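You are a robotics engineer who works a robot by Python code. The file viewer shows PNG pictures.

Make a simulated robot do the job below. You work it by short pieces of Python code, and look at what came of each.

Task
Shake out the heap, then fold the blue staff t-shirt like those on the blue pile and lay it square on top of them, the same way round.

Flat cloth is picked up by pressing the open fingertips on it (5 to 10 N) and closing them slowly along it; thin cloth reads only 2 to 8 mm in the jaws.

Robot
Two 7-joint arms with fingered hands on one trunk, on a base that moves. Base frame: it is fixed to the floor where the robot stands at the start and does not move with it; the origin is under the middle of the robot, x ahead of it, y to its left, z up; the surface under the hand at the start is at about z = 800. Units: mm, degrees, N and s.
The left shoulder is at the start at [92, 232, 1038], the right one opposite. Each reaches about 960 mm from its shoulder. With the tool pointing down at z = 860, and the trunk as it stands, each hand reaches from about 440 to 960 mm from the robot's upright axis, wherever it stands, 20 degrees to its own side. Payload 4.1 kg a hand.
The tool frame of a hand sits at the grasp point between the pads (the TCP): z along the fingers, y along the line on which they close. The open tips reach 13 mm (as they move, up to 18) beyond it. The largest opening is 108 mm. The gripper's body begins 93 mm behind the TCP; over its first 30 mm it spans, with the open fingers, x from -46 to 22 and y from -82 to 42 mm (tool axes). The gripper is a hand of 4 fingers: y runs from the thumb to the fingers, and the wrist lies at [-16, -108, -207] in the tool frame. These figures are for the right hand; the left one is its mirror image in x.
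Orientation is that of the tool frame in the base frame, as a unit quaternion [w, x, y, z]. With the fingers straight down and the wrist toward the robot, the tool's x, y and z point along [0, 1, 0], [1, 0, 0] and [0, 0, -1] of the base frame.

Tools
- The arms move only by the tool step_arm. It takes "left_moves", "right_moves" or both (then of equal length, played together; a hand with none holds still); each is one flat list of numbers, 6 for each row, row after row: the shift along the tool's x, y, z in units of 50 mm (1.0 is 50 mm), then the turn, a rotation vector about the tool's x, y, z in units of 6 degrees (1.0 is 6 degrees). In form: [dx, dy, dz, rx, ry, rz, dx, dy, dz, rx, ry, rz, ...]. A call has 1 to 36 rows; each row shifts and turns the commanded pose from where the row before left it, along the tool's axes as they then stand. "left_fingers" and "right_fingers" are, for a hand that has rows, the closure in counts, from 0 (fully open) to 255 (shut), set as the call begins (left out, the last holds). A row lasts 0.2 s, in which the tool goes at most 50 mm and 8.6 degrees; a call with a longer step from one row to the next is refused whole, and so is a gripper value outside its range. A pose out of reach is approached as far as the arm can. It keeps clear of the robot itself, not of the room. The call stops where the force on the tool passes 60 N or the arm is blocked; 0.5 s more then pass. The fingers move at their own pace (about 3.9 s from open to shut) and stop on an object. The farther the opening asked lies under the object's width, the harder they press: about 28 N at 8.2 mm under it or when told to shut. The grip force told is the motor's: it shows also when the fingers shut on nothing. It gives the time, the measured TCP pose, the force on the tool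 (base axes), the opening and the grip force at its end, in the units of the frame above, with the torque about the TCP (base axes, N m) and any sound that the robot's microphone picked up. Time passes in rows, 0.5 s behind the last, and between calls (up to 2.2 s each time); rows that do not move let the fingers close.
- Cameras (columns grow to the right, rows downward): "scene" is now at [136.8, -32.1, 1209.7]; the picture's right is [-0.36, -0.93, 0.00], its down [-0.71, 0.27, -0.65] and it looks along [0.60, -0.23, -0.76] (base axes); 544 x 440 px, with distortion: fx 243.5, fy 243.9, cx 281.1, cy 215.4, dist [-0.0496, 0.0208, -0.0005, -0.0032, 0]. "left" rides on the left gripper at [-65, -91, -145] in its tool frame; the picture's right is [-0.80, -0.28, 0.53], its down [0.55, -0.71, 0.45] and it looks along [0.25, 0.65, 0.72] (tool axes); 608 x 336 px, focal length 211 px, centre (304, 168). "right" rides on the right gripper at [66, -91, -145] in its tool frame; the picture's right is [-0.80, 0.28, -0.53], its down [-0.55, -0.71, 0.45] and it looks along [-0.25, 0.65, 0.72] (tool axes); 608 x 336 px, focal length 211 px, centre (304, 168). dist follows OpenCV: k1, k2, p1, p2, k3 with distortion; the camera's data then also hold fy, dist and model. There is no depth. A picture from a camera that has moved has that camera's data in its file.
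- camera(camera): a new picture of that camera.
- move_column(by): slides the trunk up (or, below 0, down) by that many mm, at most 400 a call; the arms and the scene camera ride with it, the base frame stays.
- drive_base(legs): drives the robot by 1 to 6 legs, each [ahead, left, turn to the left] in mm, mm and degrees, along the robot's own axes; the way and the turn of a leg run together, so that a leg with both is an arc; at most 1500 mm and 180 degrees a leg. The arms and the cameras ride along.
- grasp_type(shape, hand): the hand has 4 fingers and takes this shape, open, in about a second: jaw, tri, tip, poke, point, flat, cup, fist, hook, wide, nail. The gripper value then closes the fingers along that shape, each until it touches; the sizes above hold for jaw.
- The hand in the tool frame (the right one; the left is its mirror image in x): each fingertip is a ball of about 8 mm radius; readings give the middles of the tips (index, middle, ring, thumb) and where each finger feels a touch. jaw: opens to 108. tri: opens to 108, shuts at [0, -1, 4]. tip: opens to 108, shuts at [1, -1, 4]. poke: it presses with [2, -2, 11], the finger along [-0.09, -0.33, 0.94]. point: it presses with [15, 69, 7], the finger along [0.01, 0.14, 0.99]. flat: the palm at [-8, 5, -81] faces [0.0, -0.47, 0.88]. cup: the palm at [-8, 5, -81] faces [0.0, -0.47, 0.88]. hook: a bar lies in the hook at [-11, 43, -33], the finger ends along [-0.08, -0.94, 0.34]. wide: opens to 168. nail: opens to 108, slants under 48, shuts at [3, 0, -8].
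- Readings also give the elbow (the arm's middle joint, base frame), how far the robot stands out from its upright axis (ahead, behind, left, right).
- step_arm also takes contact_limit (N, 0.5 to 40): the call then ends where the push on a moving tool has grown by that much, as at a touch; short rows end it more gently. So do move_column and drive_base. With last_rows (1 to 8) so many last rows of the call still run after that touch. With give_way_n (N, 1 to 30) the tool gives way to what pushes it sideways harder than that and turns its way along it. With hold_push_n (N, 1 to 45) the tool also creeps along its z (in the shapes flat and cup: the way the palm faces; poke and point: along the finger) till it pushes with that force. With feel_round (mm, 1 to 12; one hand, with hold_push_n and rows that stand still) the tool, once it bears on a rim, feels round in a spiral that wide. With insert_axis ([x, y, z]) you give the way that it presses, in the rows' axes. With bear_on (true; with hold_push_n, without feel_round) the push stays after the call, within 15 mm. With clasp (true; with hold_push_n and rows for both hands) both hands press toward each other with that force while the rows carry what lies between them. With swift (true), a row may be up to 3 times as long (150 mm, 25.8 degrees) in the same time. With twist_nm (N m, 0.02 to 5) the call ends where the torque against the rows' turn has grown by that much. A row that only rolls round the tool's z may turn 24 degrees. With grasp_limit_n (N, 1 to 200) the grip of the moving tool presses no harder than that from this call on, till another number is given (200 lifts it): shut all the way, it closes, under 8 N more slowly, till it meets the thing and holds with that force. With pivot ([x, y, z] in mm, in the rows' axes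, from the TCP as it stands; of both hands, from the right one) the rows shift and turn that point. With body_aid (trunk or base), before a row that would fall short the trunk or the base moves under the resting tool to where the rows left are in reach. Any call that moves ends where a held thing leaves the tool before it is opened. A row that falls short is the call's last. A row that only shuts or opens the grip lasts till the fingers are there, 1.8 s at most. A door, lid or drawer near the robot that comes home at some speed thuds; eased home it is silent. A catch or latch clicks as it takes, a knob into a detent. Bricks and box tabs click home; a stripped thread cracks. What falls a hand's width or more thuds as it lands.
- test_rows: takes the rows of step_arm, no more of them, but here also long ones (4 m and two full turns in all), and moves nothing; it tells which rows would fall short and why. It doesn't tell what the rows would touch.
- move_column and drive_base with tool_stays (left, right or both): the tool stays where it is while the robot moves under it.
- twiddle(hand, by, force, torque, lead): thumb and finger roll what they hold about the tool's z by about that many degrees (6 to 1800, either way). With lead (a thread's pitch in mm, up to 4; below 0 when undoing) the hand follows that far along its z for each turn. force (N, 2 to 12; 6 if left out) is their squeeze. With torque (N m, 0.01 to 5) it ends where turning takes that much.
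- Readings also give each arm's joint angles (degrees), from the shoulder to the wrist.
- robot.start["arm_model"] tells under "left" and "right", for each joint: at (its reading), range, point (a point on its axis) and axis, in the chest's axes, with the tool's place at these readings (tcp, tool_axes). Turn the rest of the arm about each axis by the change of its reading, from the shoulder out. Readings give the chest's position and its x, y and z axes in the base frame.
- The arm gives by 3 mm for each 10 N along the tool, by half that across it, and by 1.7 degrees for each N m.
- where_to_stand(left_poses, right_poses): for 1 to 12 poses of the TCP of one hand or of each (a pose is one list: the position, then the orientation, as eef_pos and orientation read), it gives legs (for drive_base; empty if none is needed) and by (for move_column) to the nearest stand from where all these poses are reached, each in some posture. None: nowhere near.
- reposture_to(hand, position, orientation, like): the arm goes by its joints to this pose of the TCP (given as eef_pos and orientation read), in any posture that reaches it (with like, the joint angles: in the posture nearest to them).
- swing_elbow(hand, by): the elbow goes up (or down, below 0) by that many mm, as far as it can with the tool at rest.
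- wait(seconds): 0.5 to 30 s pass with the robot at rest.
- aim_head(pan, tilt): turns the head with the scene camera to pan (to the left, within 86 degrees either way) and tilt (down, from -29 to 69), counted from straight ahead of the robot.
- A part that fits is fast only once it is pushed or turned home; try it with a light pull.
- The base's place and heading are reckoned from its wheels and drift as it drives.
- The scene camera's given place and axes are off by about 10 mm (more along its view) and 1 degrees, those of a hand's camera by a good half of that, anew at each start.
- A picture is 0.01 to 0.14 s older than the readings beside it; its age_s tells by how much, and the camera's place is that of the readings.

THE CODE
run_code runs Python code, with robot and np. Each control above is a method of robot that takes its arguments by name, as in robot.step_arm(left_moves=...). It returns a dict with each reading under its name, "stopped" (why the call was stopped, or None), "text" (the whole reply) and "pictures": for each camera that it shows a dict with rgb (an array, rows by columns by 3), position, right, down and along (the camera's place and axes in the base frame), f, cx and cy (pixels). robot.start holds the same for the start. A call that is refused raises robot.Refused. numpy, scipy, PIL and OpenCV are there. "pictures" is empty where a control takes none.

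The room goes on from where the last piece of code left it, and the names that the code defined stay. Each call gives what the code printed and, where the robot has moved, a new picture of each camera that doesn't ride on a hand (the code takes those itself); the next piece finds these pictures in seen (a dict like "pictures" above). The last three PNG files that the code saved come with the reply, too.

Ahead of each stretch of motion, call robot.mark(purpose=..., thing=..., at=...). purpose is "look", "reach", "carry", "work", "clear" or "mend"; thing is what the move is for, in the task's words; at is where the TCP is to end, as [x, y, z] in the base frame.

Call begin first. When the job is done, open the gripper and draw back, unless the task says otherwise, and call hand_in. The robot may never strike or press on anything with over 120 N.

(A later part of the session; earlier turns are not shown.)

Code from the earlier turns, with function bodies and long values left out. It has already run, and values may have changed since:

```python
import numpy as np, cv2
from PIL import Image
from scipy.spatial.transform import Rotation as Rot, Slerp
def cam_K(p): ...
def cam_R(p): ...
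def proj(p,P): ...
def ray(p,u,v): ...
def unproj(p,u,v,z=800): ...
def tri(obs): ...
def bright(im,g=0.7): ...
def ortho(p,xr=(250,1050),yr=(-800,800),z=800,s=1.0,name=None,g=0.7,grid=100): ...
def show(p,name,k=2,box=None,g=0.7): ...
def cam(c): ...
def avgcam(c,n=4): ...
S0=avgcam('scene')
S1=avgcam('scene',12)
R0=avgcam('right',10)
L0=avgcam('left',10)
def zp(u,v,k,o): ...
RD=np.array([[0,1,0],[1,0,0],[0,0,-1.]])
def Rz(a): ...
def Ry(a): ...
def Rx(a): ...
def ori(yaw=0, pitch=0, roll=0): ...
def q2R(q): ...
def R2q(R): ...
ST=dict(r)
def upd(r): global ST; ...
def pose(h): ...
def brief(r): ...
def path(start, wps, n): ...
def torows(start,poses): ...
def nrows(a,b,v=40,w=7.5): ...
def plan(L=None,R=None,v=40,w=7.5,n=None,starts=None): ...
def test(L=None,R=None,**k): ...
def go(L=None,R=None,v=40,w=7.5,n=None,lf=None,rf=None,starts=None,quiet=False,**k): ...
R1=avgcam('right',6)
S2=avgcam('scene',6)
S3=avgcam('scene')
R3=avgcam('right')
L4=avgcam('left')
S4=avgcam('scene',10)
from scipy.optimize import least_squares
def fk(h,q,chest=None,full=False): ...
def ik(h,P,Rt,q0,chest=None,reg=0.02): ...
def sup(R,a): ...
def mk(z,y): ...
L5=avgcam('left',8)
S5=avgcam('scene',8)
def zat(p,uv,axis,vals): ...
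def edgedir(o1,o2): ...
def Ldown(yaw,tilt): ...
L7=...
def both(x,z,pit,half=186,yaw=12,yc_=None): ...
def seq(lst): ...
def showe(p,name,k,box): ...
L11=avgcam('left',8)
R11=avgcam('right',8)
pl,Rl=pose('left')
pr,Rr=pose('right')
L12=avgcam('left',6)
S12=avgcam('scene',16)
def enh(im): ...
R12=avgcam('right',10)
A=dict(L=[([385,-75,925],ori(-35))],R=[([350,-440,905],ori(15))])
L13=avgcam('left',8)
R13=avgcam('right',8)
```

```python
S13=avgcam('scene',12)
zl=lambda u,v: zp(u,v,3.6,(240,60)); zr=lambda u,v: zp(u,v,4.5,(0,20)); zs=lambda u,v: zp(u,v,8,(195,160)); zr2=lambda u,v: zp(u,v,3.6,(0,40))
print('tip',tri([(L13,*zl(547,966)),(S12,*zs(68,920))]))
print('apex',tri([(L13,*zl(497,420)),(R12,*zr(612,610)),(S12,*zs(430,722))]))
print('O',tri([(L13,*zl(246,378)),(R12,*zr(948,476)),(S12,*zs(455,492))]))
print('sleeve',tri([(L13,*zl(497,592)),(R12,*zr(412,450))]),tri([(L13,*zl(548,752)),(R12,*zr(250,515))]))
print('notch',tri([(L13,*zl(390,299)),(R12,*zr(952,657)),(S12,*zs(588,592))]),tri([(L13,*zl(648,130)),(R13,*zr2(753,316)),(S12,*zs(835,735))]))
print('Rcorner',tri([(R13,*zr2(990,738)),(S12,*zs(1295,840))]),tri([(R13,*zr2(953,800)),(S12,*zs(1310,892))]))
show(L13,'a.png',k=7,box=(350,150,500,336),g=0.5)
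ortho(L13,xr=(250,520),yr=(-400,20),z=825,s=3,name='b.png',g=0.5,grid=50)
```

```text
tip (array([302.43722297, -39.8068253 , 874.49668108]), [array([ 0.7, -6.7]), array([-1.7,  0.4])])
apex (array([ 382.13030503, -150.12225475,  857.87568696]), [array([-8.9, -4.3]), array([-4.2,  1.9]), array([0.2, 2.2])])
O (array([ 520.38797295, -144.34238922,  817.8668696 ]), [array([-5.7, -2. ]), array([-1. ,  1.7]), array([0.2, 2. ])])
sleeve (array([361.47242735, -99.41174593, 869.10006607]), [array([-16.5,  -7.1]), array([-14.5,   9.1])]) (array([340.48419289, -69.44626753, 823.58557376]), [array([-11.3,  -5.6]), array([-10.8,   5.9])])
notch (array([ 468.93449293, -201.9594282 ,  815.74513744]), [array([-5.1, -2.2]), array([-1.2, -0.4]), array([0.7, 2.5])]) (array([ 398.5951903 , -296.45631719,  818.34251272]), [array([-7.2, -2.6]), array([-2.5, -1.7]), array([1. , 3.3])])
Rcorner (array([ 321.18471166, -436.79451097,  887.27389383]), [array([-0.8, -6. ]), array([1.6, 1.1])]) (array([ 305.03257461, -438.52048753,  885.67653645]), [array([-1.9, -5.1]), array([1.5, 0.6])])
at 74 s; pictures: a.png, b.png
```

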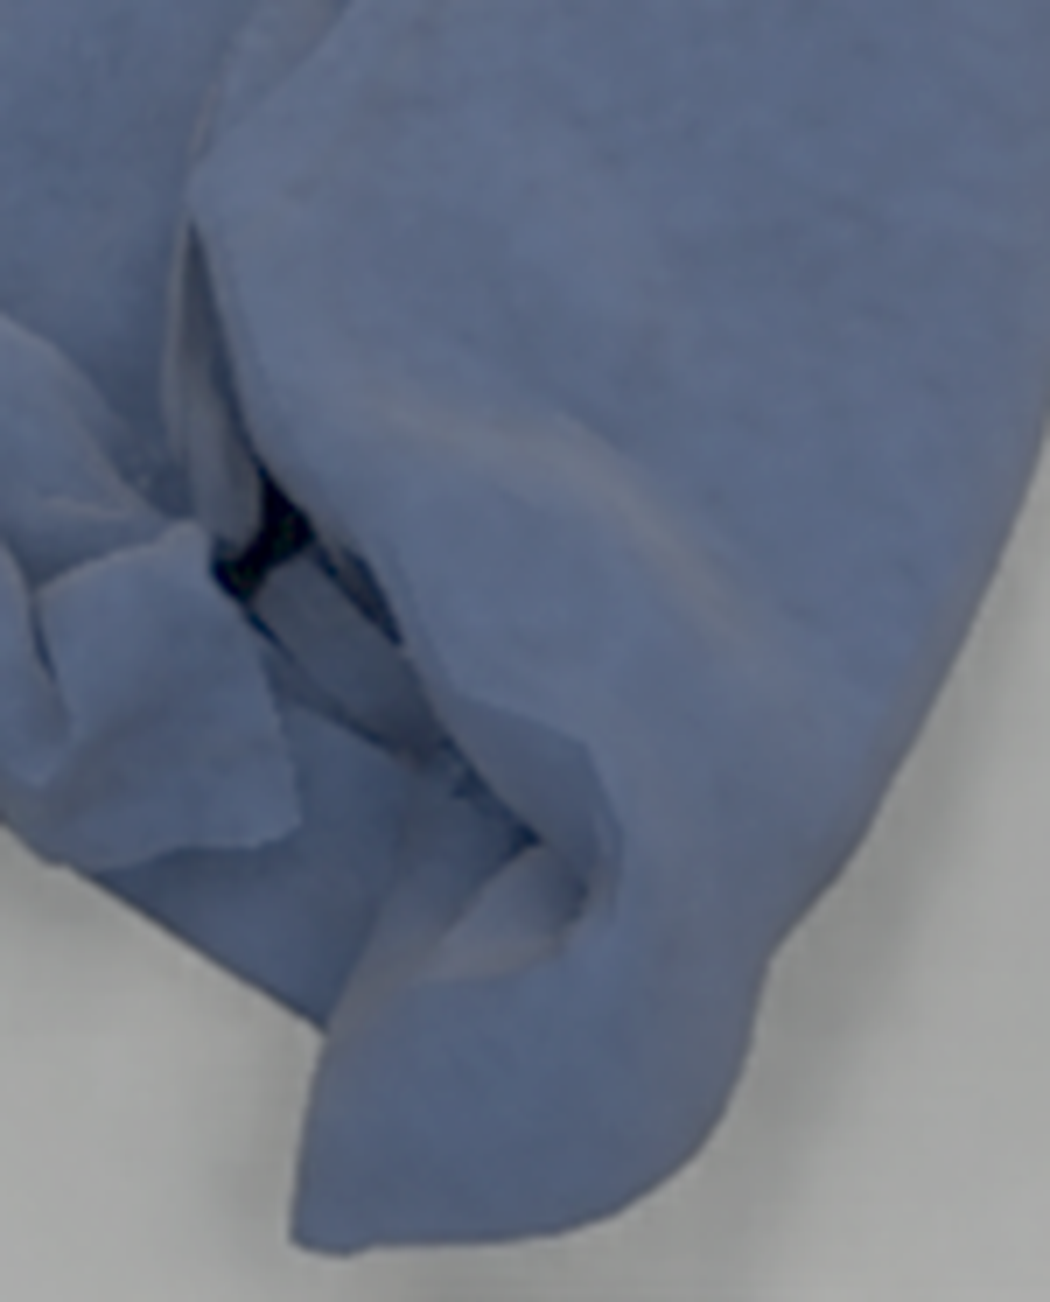

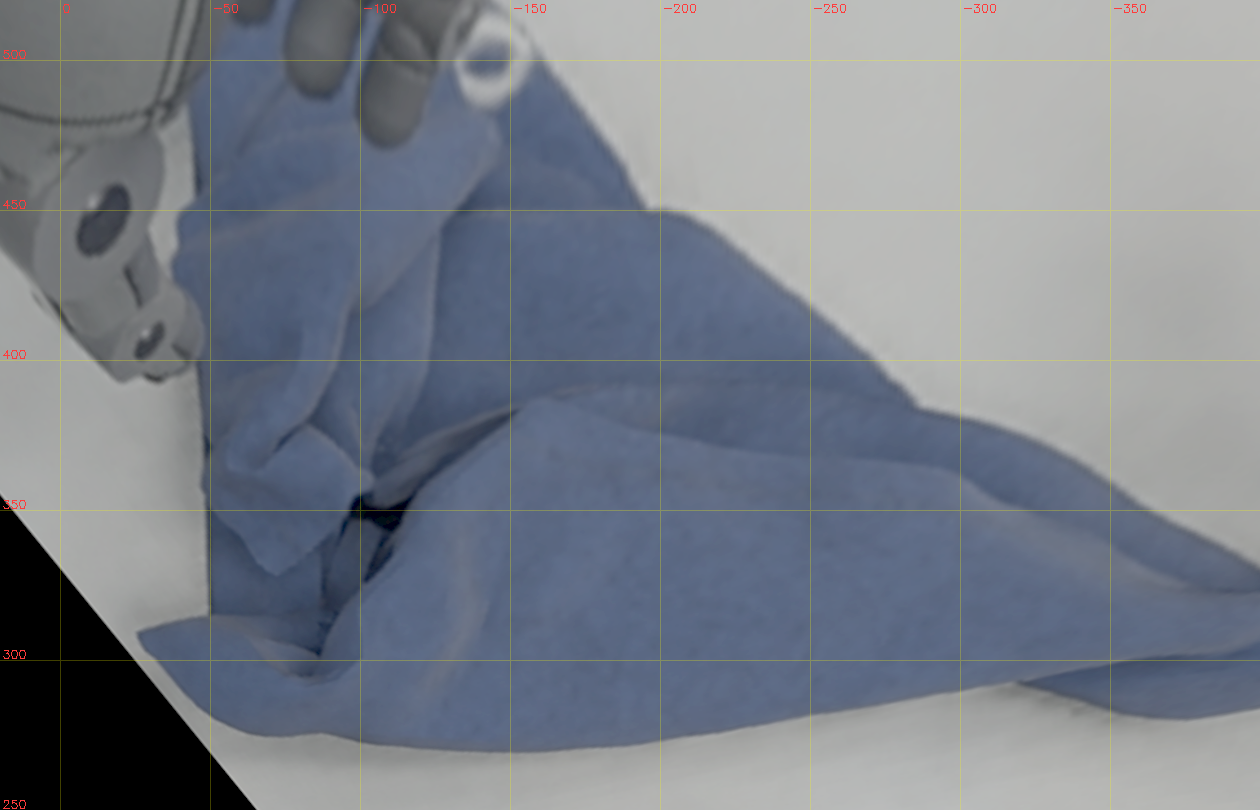

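```python
from scipy.ndimage import map_coordinates, gaussian_filter
IM={'S0':(S0,'scene',0),'S1':(S1,'scene',0),'S2':(S2,'scene',0),'S3':(S3,'scene',0),'S4':(S4,'scene',0),'S5':(S5,'scene',0),'S12':(S12,'scene',1),
'L0':(L0,'left',0),'L4':(L4,'left',0),'L5':(L5,'left',0),'L7':(L7,'left',0),'L11':(L11,'left',1),'L12':(L12,'left',1),'L13':(L13,'left',1),
'R0':(R0,'right',0),'R1':(R1,'right',0),'R3':(R3,'right',0),'R11':(R11,'right',1),'R12':(R12,'right',1),'R13':(R13,'right',1)}
def corr(p,c):
    R=cam_R(p); u,s,vt=np.linalg.svd(R); R=u@vt
    q=dict(p); R2=Rot.from_rotvec(np.radians(c[3:6])).as_matrix()@R
    q['position']=np.array(p['position'])+R.T@c[:3]; q['right'],q['down'],q['along']=R2; return q
def edges(T):
    xf,xn,yr,yl=T[:4]
    return {'far':([xf,yr],[xf,yl],[-1,0]),'near':([xn,yr],[xn,yl],[1,0]),'right':([xn,yr],[xf,yr],[0,1]),'left':([xn,yl],[xf,yl],[0,-1])}
def find_edges(p,T,win=9):
    g=gaussian_filter(p['rgb'].astype(float),(0.6,0.6,0)); gray=g.mean(2); H,W=gray.shape; out=[]
    tab=np.percentile(gray,90)
    for k,(a,b,n) in edges(T).items():
        a=np.array(a,float);b=np.array(b,float)
        for s in np.linspace(0.03,0.97,50):
            P=np.r_[a+(b-a)*s,800]; uv=proj(p,[P,P+np.r_[(b-a)*0.002,0],P+np.r_[n,0]*3])
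            if uv.min()<12 or uv[0,0]>W-12 or uv[0,1]>H-12: continue
            t=uv[1]-uv[0];t/=np.linalg.norm(t);nn=np.array([-t[1],t[0]]); nn*=np.sign(nn@(uv[2]-uv[0]))
            d=np.arange(-win,win+0.01,0.25)
            pr=np.mean([map_coordinates(gray,(uv[0]+o*t+d[:,None]*nn).T[::-1],order=1) for o in(-1.5,0,1.5)],0)
            gr=np.gradient(pr); 
            cand=[i for i in range(4,len(d)-4) if gr[i]==gr[i-3:i+4].max() and gr[i]>1.2]
            if not cand: continue
            i=cand[-1]
            if pr[min(i+8,len(d)-1):].std()>3 or pr[-1]<0.6*tab: continue
            off=(gr[i-1]-gr[i+1])/(2*(gr[i-1]-2*gr[i]+gr[i+1])+1e-9)
            out.append((k,uv[0]+(d[i]+off*0.25)*nn))
    return out
T0=[975,222,-718,870,0]
EO={n:find_edges(p,T0) for n,(p,c,b) in IM.items()}
tiles=[]
for n,(p,c,b) in IM.items():
    im=bright(p['rgb']).copy()
    for k,uv in EO[n]: cv2.circle(im,(int(round(uv[0])),int(round(uv[1]))),2,(255,0,0),-1)
    tiles.append(cv2.resize(im,(340,230),interpolation=cv2.INTER_AREA))
Image.fromarray(np.vstack([np.hstack(tiles[i:i+4]) for i in range(0,20,4)])).save('a.png')
def tips(h,st=None):
    st=st or ST; p=np.array(st[h+'_eef_pos']);R=q2R(st[h+'_orientation']); return p+np.array(st[h+'_fingertips'])@R.T
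def crop_marks(p,P,k=8,m=25):
    uv=proj(p,P); c=uv.mean(0).round().astype(int); m=int(max(m,np.abs(uv-c).max()+12)); k=400//(2*m)+1
    x0,y0=c[0]-m,c[1]-m
    im=cv2.resize(bright(p['rgb'][y0:y0+2*m,x0:x0+2*m],0.5),None,fx=k,fy=k,interpolation=cv2.INTER_CUBIC)
    for u,v in uv: cv2.circle(im,(int((u-x0+.5)*k),int((v-y0+.5)*k)),3,(255,0,0),-1)
    print('crop origin',x0,y0,'k',k,'pred',uv.round(1).tolist())
    o=np.zeros((560,560,3),np.uint8);o[:im.shape[0],:im.shape[1]]=im[:560,:560]; return o
ST13=dict(ST)
Image.fromarray(np.vstack([np.hstack([crop_marks(S13,tips('left')),crop_marks(S13,tips('right'))]),np.hstack([crop_marks(L13,tips('left')),crop_marks(R13,tips('right'))])])).save('b.png')
```

```text
crop origin 194 207 k 9 pred [[228.5, 231.1], [223.1, 227.8], [218.4, 223.9], [207.3, 245.2]]
crop origin 327 215 k 7 pred [[348.7, 242.1], [355.3, 240.4], [361.2, 238.2], [367.0, 265.3]]
crop origin 235 145 k 4 pred [[302.9, 178.7], [286.9, 189.4], [271.0, 196.7], [313.1, 249.2]]
crop origin 248 135 k 3 pred [[307.2, 174.9], [323.1, 185.4], [338.2, 192.9], [294.2, 259.9]]
at 74 s; pictures: a.png, b.png
```

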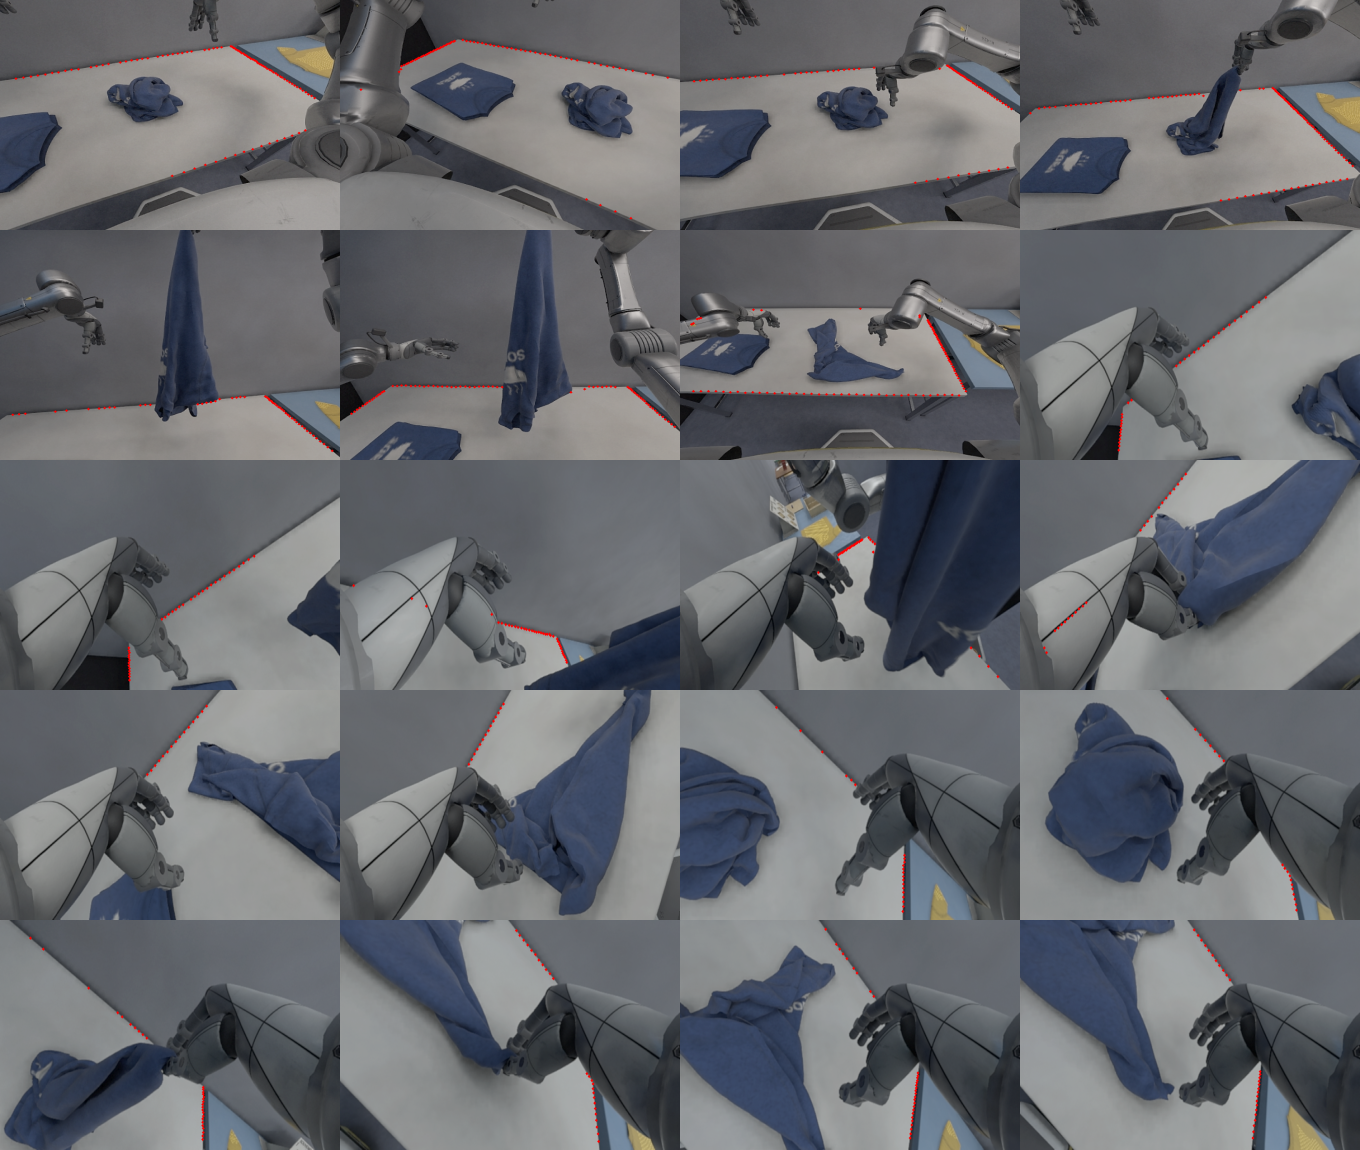

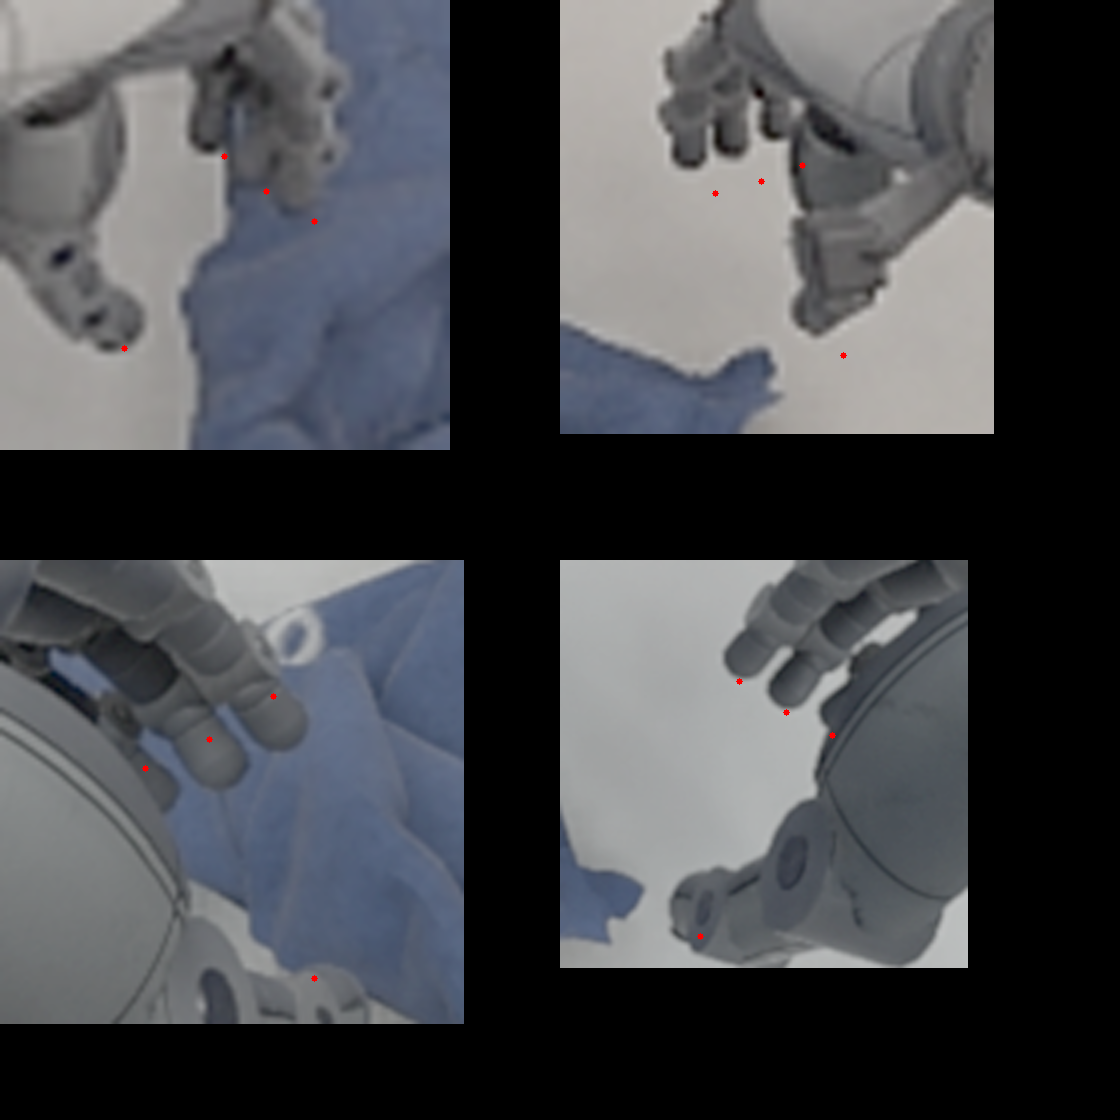

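```python
IM['S13']=(S13,'scene',1); EO['S13']=find_edges(S13,T0)
TL=tips('left',ST13);TR=tips('right',ST13)
KO=[('S13',TL[i],zp(*uv,9,(194,207))) for i,uv in enumerate([(295,190),(250,162),(208,135),(120,320)])]
KO+=[('S13',TR[i],zp(*uv,7,(327,215))) for i,uv in enumerate([(129,154),(170,143),(216,126),(255,317)])]
KO+=[('L13',TL[i],zp(*uv,4,(235,145))) for i,uv in enumerate([(279,162),(218,200),(152,226)])]
KO+=[('R13',TR[i],zp(*uv,3,(248,135))) for i,uv in enumerate([(185,98),(230,127)])]
# start pose fingertips in S2 (left thumb, right thumb/index)
KO+=[('S2',np.array([676.3,180.6,1130.0])+RD@[6.9,-60.6,1.7],zp(183,122,2,(0,0))),('S2',np.array([512.7,-191.5,905.3])+RD@[-5.7,-50.6,3.1],zp(681,399,2,(0,0))),('S2',np.array([512.7,-191.5,905.3])+RD@[8.8,50.8,4],zp(636,341,2,(0,0)))]
FO=[[('L13',zl(547,966)),('S12',zs(68,920))],
[('L13',zl(246,378)),('R12',zr(948,476)),('S12',zs(455,492)),('L12',zp(1088,248,2.2,(0,0)))],
[('L13',zl(390,299)),('R12',zr(952,657)),('S12',zs(588,592))],
[('L13',zl(648,130)),('R13',zr2(753,316)),('S12',zs(835,735))],
[('R13',zr2(953,800)),('S12',zs(1310,892))],
[('L12',zp(741,322,2.2,(0,0))),('R12',zr(930,77)),('S12',zs(74,240))],
[('R0',zp(465,865,4,(0,70))),('R1',zp(560,578,2.2,(0,0))),('S1',zp(875,785,7,(340,145)))],
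[('S1',zp(755,830,7,(340,145))),('S0',zp(1000,625,8,(160,135))),('R0',zp(270,935,4,(0,70))),('R1',zp(471,615,2.2,(0,0)))],
[('S1',zp(295,140,7,(340,145))),('S0',zp(225,262,8,(160,135))),('L0',zp(490,535,5,(460,160)))]]
CI={'scene':0,'left':1,'right':2}
def ba(x,verbose=False):
    C=x[:18].reshape(3,6); T=x[18:23]; B=x[23:26]
    P={n:corr(p,C[CI[c]]) for n,(p,c,b) in IM.items()}
    res=[]; E=edges(T)
    for n,obs in EO.items():
        if not obs: continue
        p=P[n]; K,d=cam_K(p)
        uv=np.array([o[1] for o in obs]); nn=cv2.undistortPoints(uv[:,None,:],K,d)[:,0]; rays=np.c_[nn,np.ones(len(nn))]@cam_R(p)
        rays/=np.linalg.norm(rays,axis=1)[:,None]
        yaw=T[4]+(B[2] if IM[n][2] else 0); off=np.r_[B[:2],0] if IM[n][2] else np.zeros(3)
        N={}
        for k,(a,b,_) in E.items():
            v=np.cross(Rz(yaw)@np.r_[a,800]+off-p['position'],Rz(yaw)@np.r_[b,800]+off-p['position']); N[k]=v/np.linalg.norm(v)
        e=np.array([N[o[0]]@rr for o,rr in zip(obs,rays)])*p['f']
        res+=list(np.sign(e)*np.sqrt(np.log1p((e/0.7)**2))*0.45)
    n0=len(res)
    for n,X,uv in KO: res+=list((proj(P[n],X)[0]-uv)/0.8)
    for f in FO:
        X,e=tri([(P[n],*uv) for n,uv in f]); res+=list(np.concatenate([proj(P[n],X)[0]-uv for n,uv in f])/1.2)
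        if verbose: print(X.round(),e)
    if verbose: print('edge',np.median(np.abs(res[:n0]))/0.45*0.7,'tips',np.round(res[n0:n0+2*len(KO)],1))
    res+=list(C[0]/[10,10,15,1,1,1])+list(C[1]/[5,5,7,.6,.6,.6])+list(C[2]/[5,5,7,.6,.6,.6])+list(B/[5,5,0.4])
    return np.array(res)
sol=least_squares(ba,np.r_[np.zeros(18),T0,0,0,0],x_scale=np.r_[[5,5,5,.5,.5,.5]*3,5,5,5,5,.3,3,3,.3],diff_step=None)
print(sol.x[:18].reshape(3,6).round(2),sol.x[18:].round(1)); ba(sol.x,True)
CAL={c:sol.x[6*i:6*i+6] for c,i in CI.items()}
```

```text
[[  6.91   1.91 -11.7    0.71  -0.08  -1.16]
 [ -0.72  -4.36   3.7   -0.12   0.28  -0.02]
 [ -0.97   7.39   0.11   0.09   0.12   0.46]] [ 9.612e+02  2.234e+02 -7.024e+02  8.941e+02 -2.200e+00  3.000e-01
  2.000e+00  1.000e-01]
[312. -33. 839.] [array([ 0.1, -1.3]), array([-0.3,  0.1])]
[ 515. -150.  818.] [array([-0.5, -1. ]), array([ 0.2, -0. ]), array([-0.1,  0.2]), array([-0. ,  1.1])]
[ 467. -207.  810.] [array([0.7, 0.1]), array([ 0.4, -1.6]), array([0.4, 0.4])]
[ 397. -302.  811.] [array([-0.5,  0.5]), array([-0. , -1.2]), array([0.6, 0.4])]
[ 317. -460.  831.] [array([-0.2, -0.5]), array([0.2, 0.1])]
[676.  39. 815.] [array([-0.5, -0.6]), array([-0.6,  0.2]), array([0.1, 0.1])]
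[ 476. -199.  809.] [array([0.1, 0.7]), array([0.6, 0.5]), array([-0.8, -0.5])]
[ 447. -169.  809.] [array([-0.5,  0.1]), array([ 0.4, -0.2]), array([-0.5, -0.5]), array([0.4, 0.1])]
[587.   1. 883.] [array([-0.9, -0. ]), array([-0. ,  0.1]), array([ 1.6, -1. ])]
edge 0.08264065577107359 tips [ 0.6  0.7  0.2  0.7  0.2 -0.2 -0.7  0.4  0.1  0.1  0.9 -0.2 -0.1  0.1
  0.2 -1.2  0.5 -1.2 -0.7  0.4 -0.4  1.4 -0.7 -0.3  0.4  1.2  0.9 -0.7
 -0.6 -0.3 -0.1  0.2]
at 74 s; pictures: none, as the robot has not moved
```

```python
def cam(c): return corr(robot.camera(camera=c)['pictures'][c],CAL[c])
PC={n:corr(p,CAL[c]) for n,(p,c,b) in IM.items()}
l,s,rr,r3=PC['L13'],PC['S12'],PC['R12'],PC['R13']
print('apex',tri([(l,*zl(497,420)),(rr,*zr(612,610)),(s,*zs(430,722))]))
print('sleeve',tri([(l,*zl(497,592)),(rr,*zr(412,450))]),tri([(l,*zl(548,752)),(rr,*zr(250,515))]))
print('kink',tri([(l,*zl(715,115)),(r3,*zr2(675,295)),(s,*zs(825,780))]))
print('Rtip',tri([(r3,*zr2(990,738)),(s,*zs(1295,840))]))
ortho(l,xr=(250,520),yr=(-400,20),z=835,s=3,name='b.png',g=0.5,grid=50)
ortho(rr,xr=(250,520),yr=(-400,20),z=835,s=3,name='a.png',g=0.5,grid=50)
ortho(r3,xr=(250,450),yr=(-500,-200),z=825,s=3,name='c.png',g=0.5,grid=50)
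```

```text
apex (array([ 380.69417073, -154.35412316,  851.04158213]), [array([-1.4, -0.2]), array([-1.1, -0.1]), array([0.4, 0.3])])
sleeve (array([ 361.4689383 , -103.87764104,  864.91340787]), [array([-10.1,  -4.2]), array([-8.5,  5.6])]) (array([340.49841082, -73.70232234, 818.00991116]), [array([-4.8, -2.3]), array([-4.5,  2.5])])
kink (array([ 368.10058723, -294.36514509,  829.24052973]), [array([0. , 0.1]), array([-0.3,  0.1]), array([ 0.1, -0.1])])
Rtip (array([ 335.45756892, -457.38378918,  834.49301657]), [array([-0. , -0.1]), array([0., 0.])])
at 74 s; pictures: b.png, a.png, c.png
```

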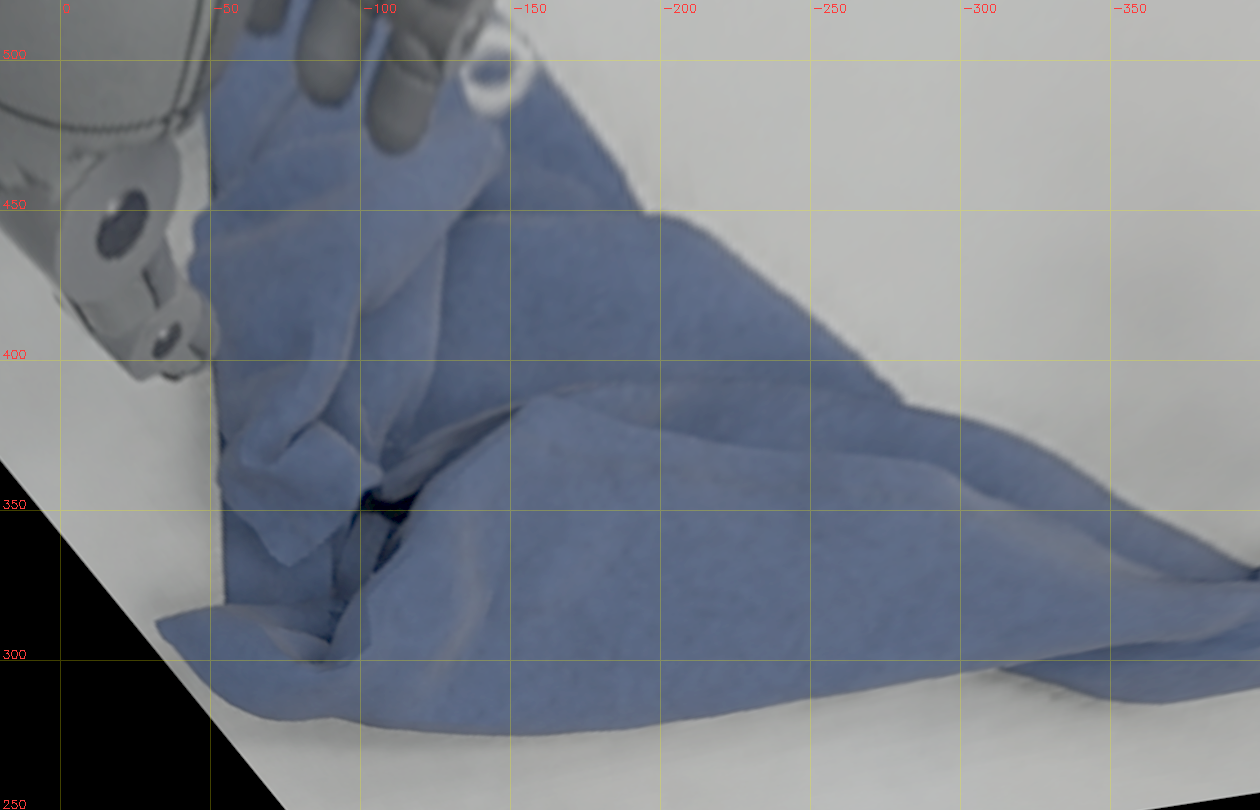

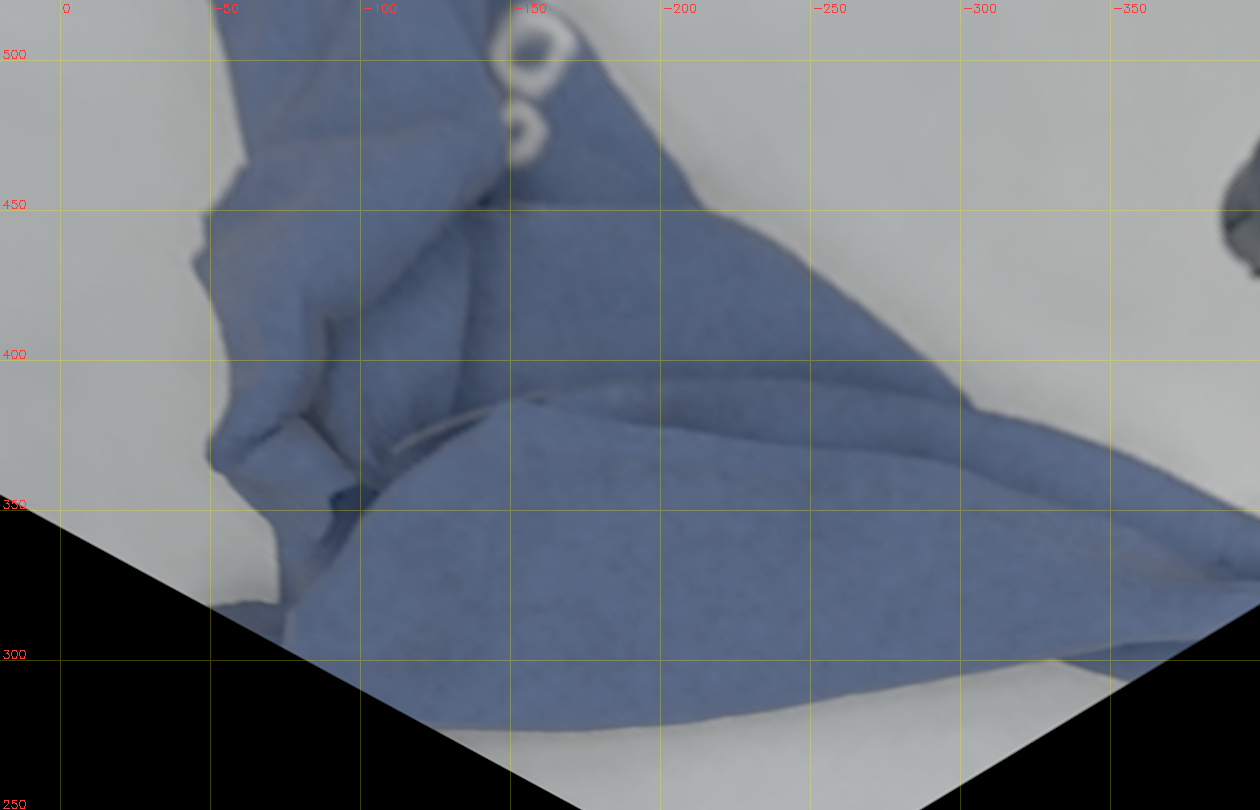

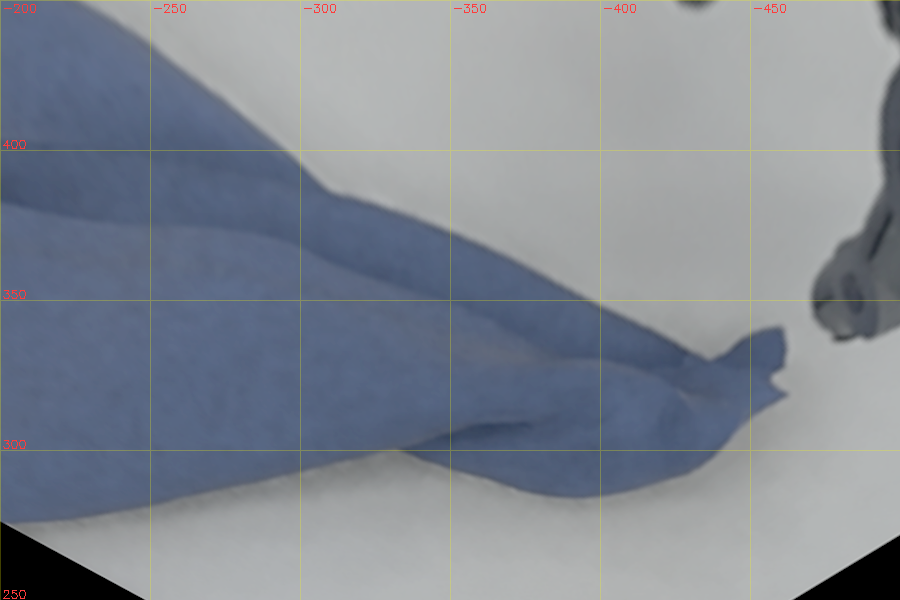

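```python
robot.mark(purpose='reach',thing='the two hem corners of the blue t-shirt',at=[305,-47,826])
A=dict(L=[([306,-44,868],ori(8))],R=[([322,-447,866],ori(10))])
print(robot.test_rows(**plan(L=A['L']+[([306,-46,820],None)],R=A['R']+[([322,-447,820],None)]))['text'])
r=go(**A,v=25,lf=135,rf=130)
L14=avgcam('left',6); show(L14,'b.png',k=4,box=(230,120,530,336),g=0.5)
R14=avgcam('right',6); show(R14,'c.png',k=4,box=(100,120,400,336),g=0.5)
print((proj(L14,[[312,-33,839]])-[230,120])*4,(proj(R14,[[317,-460,831]])-[100,120])*4)
```

```text
every row is in reach
left fingertips at the last pose, as now bent (base frame): [[338.0, -49.0, 816.0], [336.0, -32.0, 816.0], [335.0, -15.0, 820.0], [273.0, -47.0, 817.0]]
right fingertips at the last pose, as now bent (base frame): [[358.0, -431.0, 816.0], [362.0, -449.0, 815.0], [366.0, -467.0, 819.0], [285.0, -457.0, 818.0]]
t 75.9 stopped None
left [305.7, -43.6, 868.5] z [ 0.   -0.01 -1.  ] y [0.99 0.14 0.  ] F [-0.7, 1.4, 1.3] w 51.1 g 0.0 J [24.3, 53.1, -64.4, 143.8, 5.6, -97.2, 87.8] elb [89.0, 276.0, 1017.0]
right [322.3, -446.8, 865.5] z [-0.  0. -1.] y [0.98 0.18 0.  ] F [1.0, -0.8, 0.8] w 52.6 g 0.1 J [25.5, 60.5, -38.4, 132.6, -145.8, 76.5, -125.6] elb [91.0, -792.0, 1068.0]
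   left joints allow a turn about the tool's z of: [320.0, -20.0]
   right joints allow a turn about the tool's z of: [40.0, -40.0]
   trunk travel left (down, up): [-741.0, 199.0]
   robot x, y, heading: [-136.8, -243.7, 0.1]
   chest position: [-132.8, -242.0, 1234.0]
[[320.22827752 415.58033784]] [[781.9219563  427.92606559]]
at 76 s; pictures: scene, b.png, c.png
```

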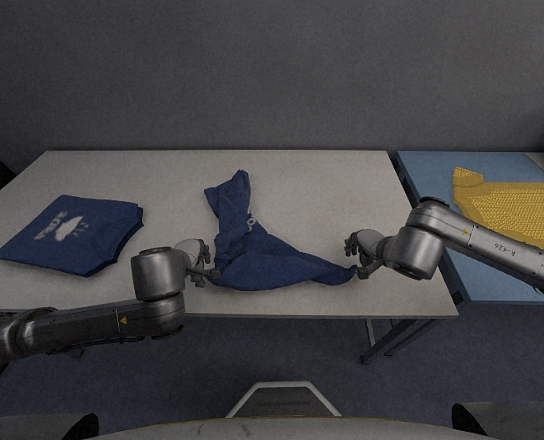

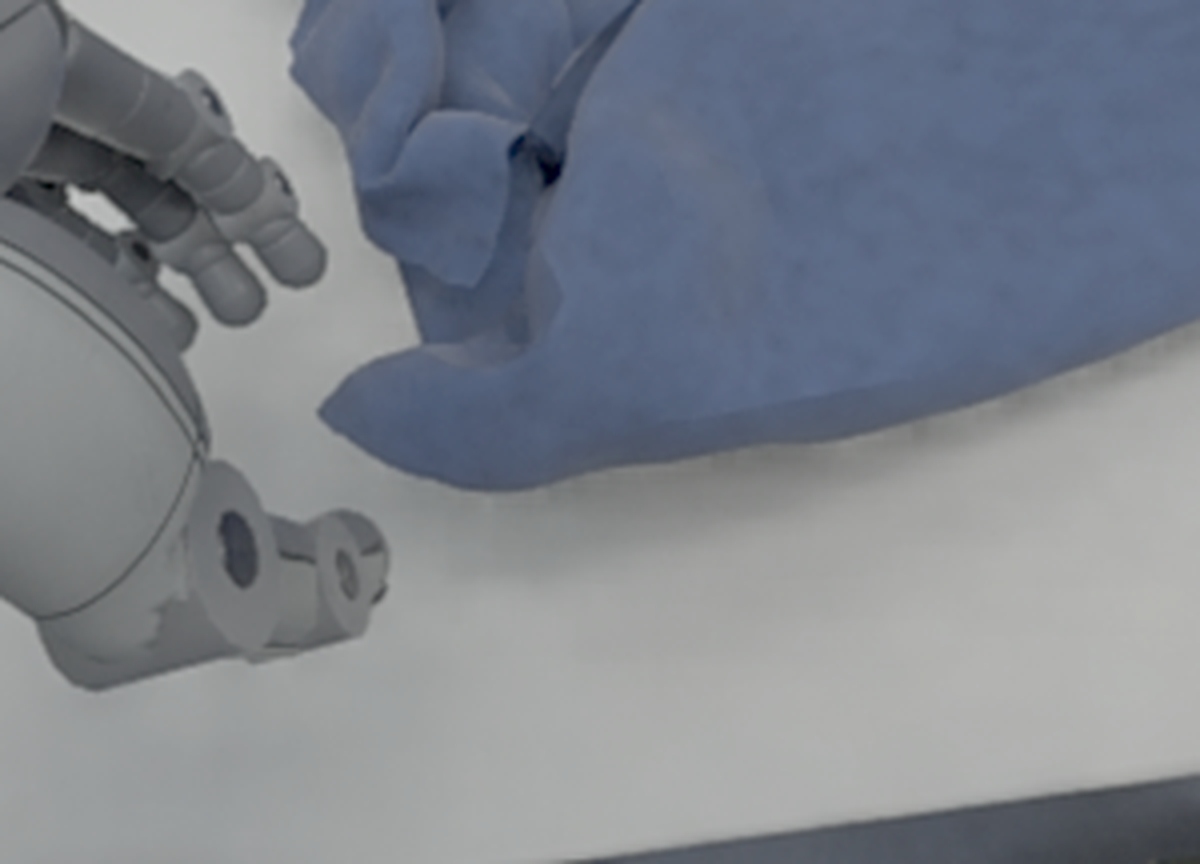

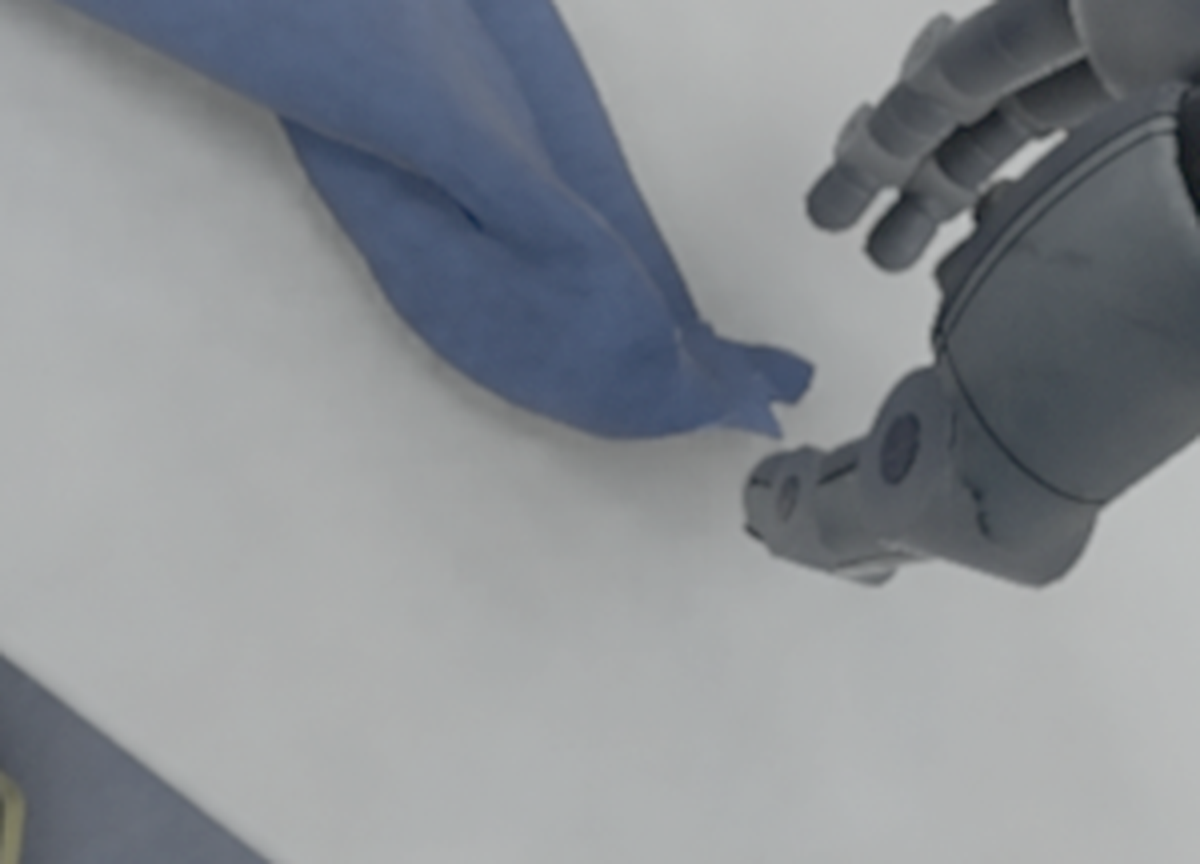

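```python
r=go(L=[([304,-51,830],None)],R=[([320,-445,826],None)],v=15,quiet=True)
r=upd(robot.step_arm(left_moves=[0]*6,right_moves=[0]*6,left_fingers=255,right_fingers=255)); brief(r)
L15=avgcam('left',3); show(L15,'b.png',k=4,box=(230,120,530,336),g=0.5)
R15=avgcam('right',3); show(R15,'c.png',k=4,box=(100,120,400,336),g=0.5)
```

```text
t 80.4 stopped None
left [303.9, -51.3, 830.0] z [ 0.   -0.01 -1.  ] y [0.99 0.14 0.  ] F [-1.3, 0.9, 0.2] w 0.0 g 28.1 J [21.8, 50.8, -67.0, 138.6, 0.6, -93.3, 87.8] elb [77.0, 267.0, 998.0]
right [320.0, -445.2, 826.2] z [ 0.  0. -1.] y [0.98 0.18 0.  ] F [0.7, 0.0, -0.5] w 0.0 g 28.0 J [22.1, 58.3, -40.7, 129.7, -151.1, 72.9, -126.4] elb [78.0, -786.0, 1047.0]
   left_mean force: [-2.03, 2.24, 0.39]
   right_mean force: [0.62, -0.01, -0.54]
   left joints allow a turn about the tool's z of: [90.0, -20.0]
   right joints allow a turn about the tool's z of: [50.0, -40.0]
   trunk travel left (down, up): [-741.0, 199.0]
   robot x, y, heading: [-136.8, -243.7, 0.1]
   chest position: [-133.3, -242.1, 1234.0]
at 81 s; pictures: scene, b.png, c.png
```

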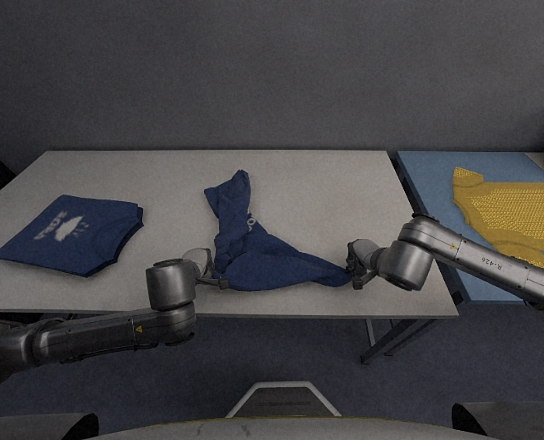

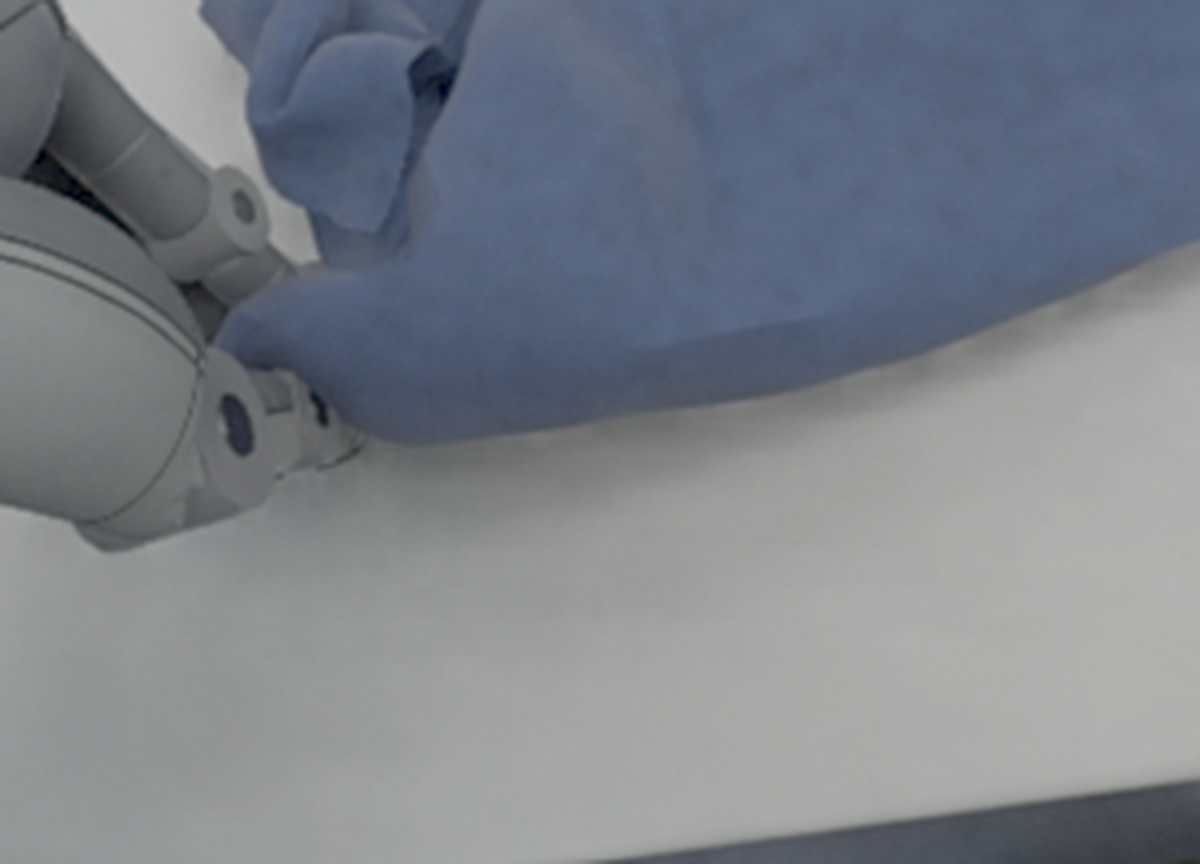

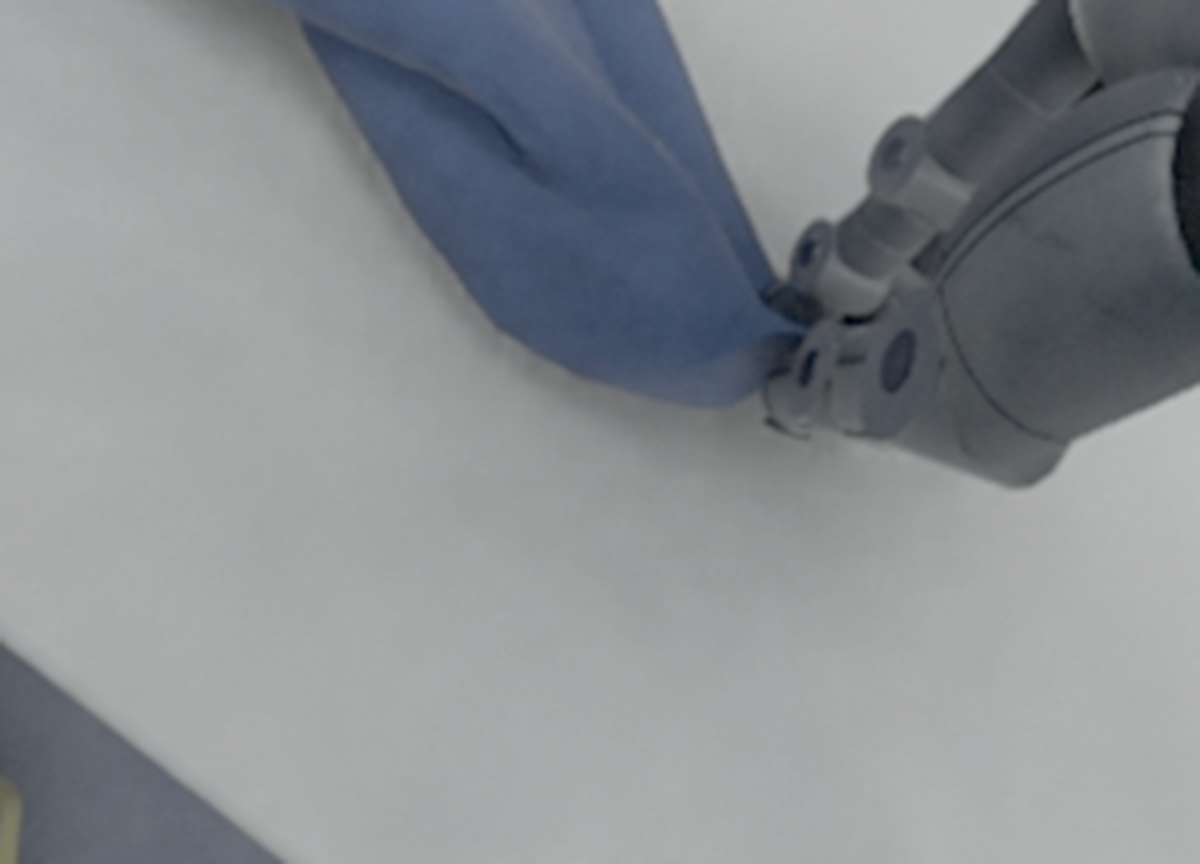

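```python
robot.mark(purpose='work',thing='shake out the blue t-shirt',at=[520,-45,1560])
A=seq([(360,950,8,200),(470,1250,25,204),(520,1560,42,206)])
r=go(**A,v=[25,38,38])
upd(robot.aim_head(pan=0,tilt=22))
S=avgcam('scene',2); show(S,'a.png',g=0.5)
show(avgcam('left',2),'b.png',k=2,g=0.45);show(avgcam('right',2),'c.png',k=2,g=0.45)
```

```text
t 87.3 stopped None
left [521.6, -45.1, 1558.7] z [ 0.65 -0.13 -0.75] y [ 0.73 -0.16  0.67] F [-0.9, 1.0, -1.4] w 0.0 g 28.1 J [89.7, 50.2, -18.1, 106.4, 47.3, -94.5, 40.8] elb [282.0, 174.0, 1341.0]
right [520.4, -459.0, 1559.7] z [ 0.66  0.14 -0.74] y [0.73 0.15 0.67] F [0.8, -1.5, 0.5] w 0.0 g 27.9 J [93.6, 61.6, -18.3, 87.4, -120.5, 83.2, -154.8] elb [234.0, -709.0, 1378.0]
   left joints allow a turn about the tool's z of: [130.0, -160.0]
   right joints allow a turn about the tool's z of: [150.0, -10.0]
   trunk travel left (down, up): [-741.0, 199.0]
   robot x, y, heading: [-136.8, -243.7, 0.1]
   chest position: [-131.2, -242.0, 1233.6]
at 90 s; pictures: scene, a.png, b.png, c.png
```

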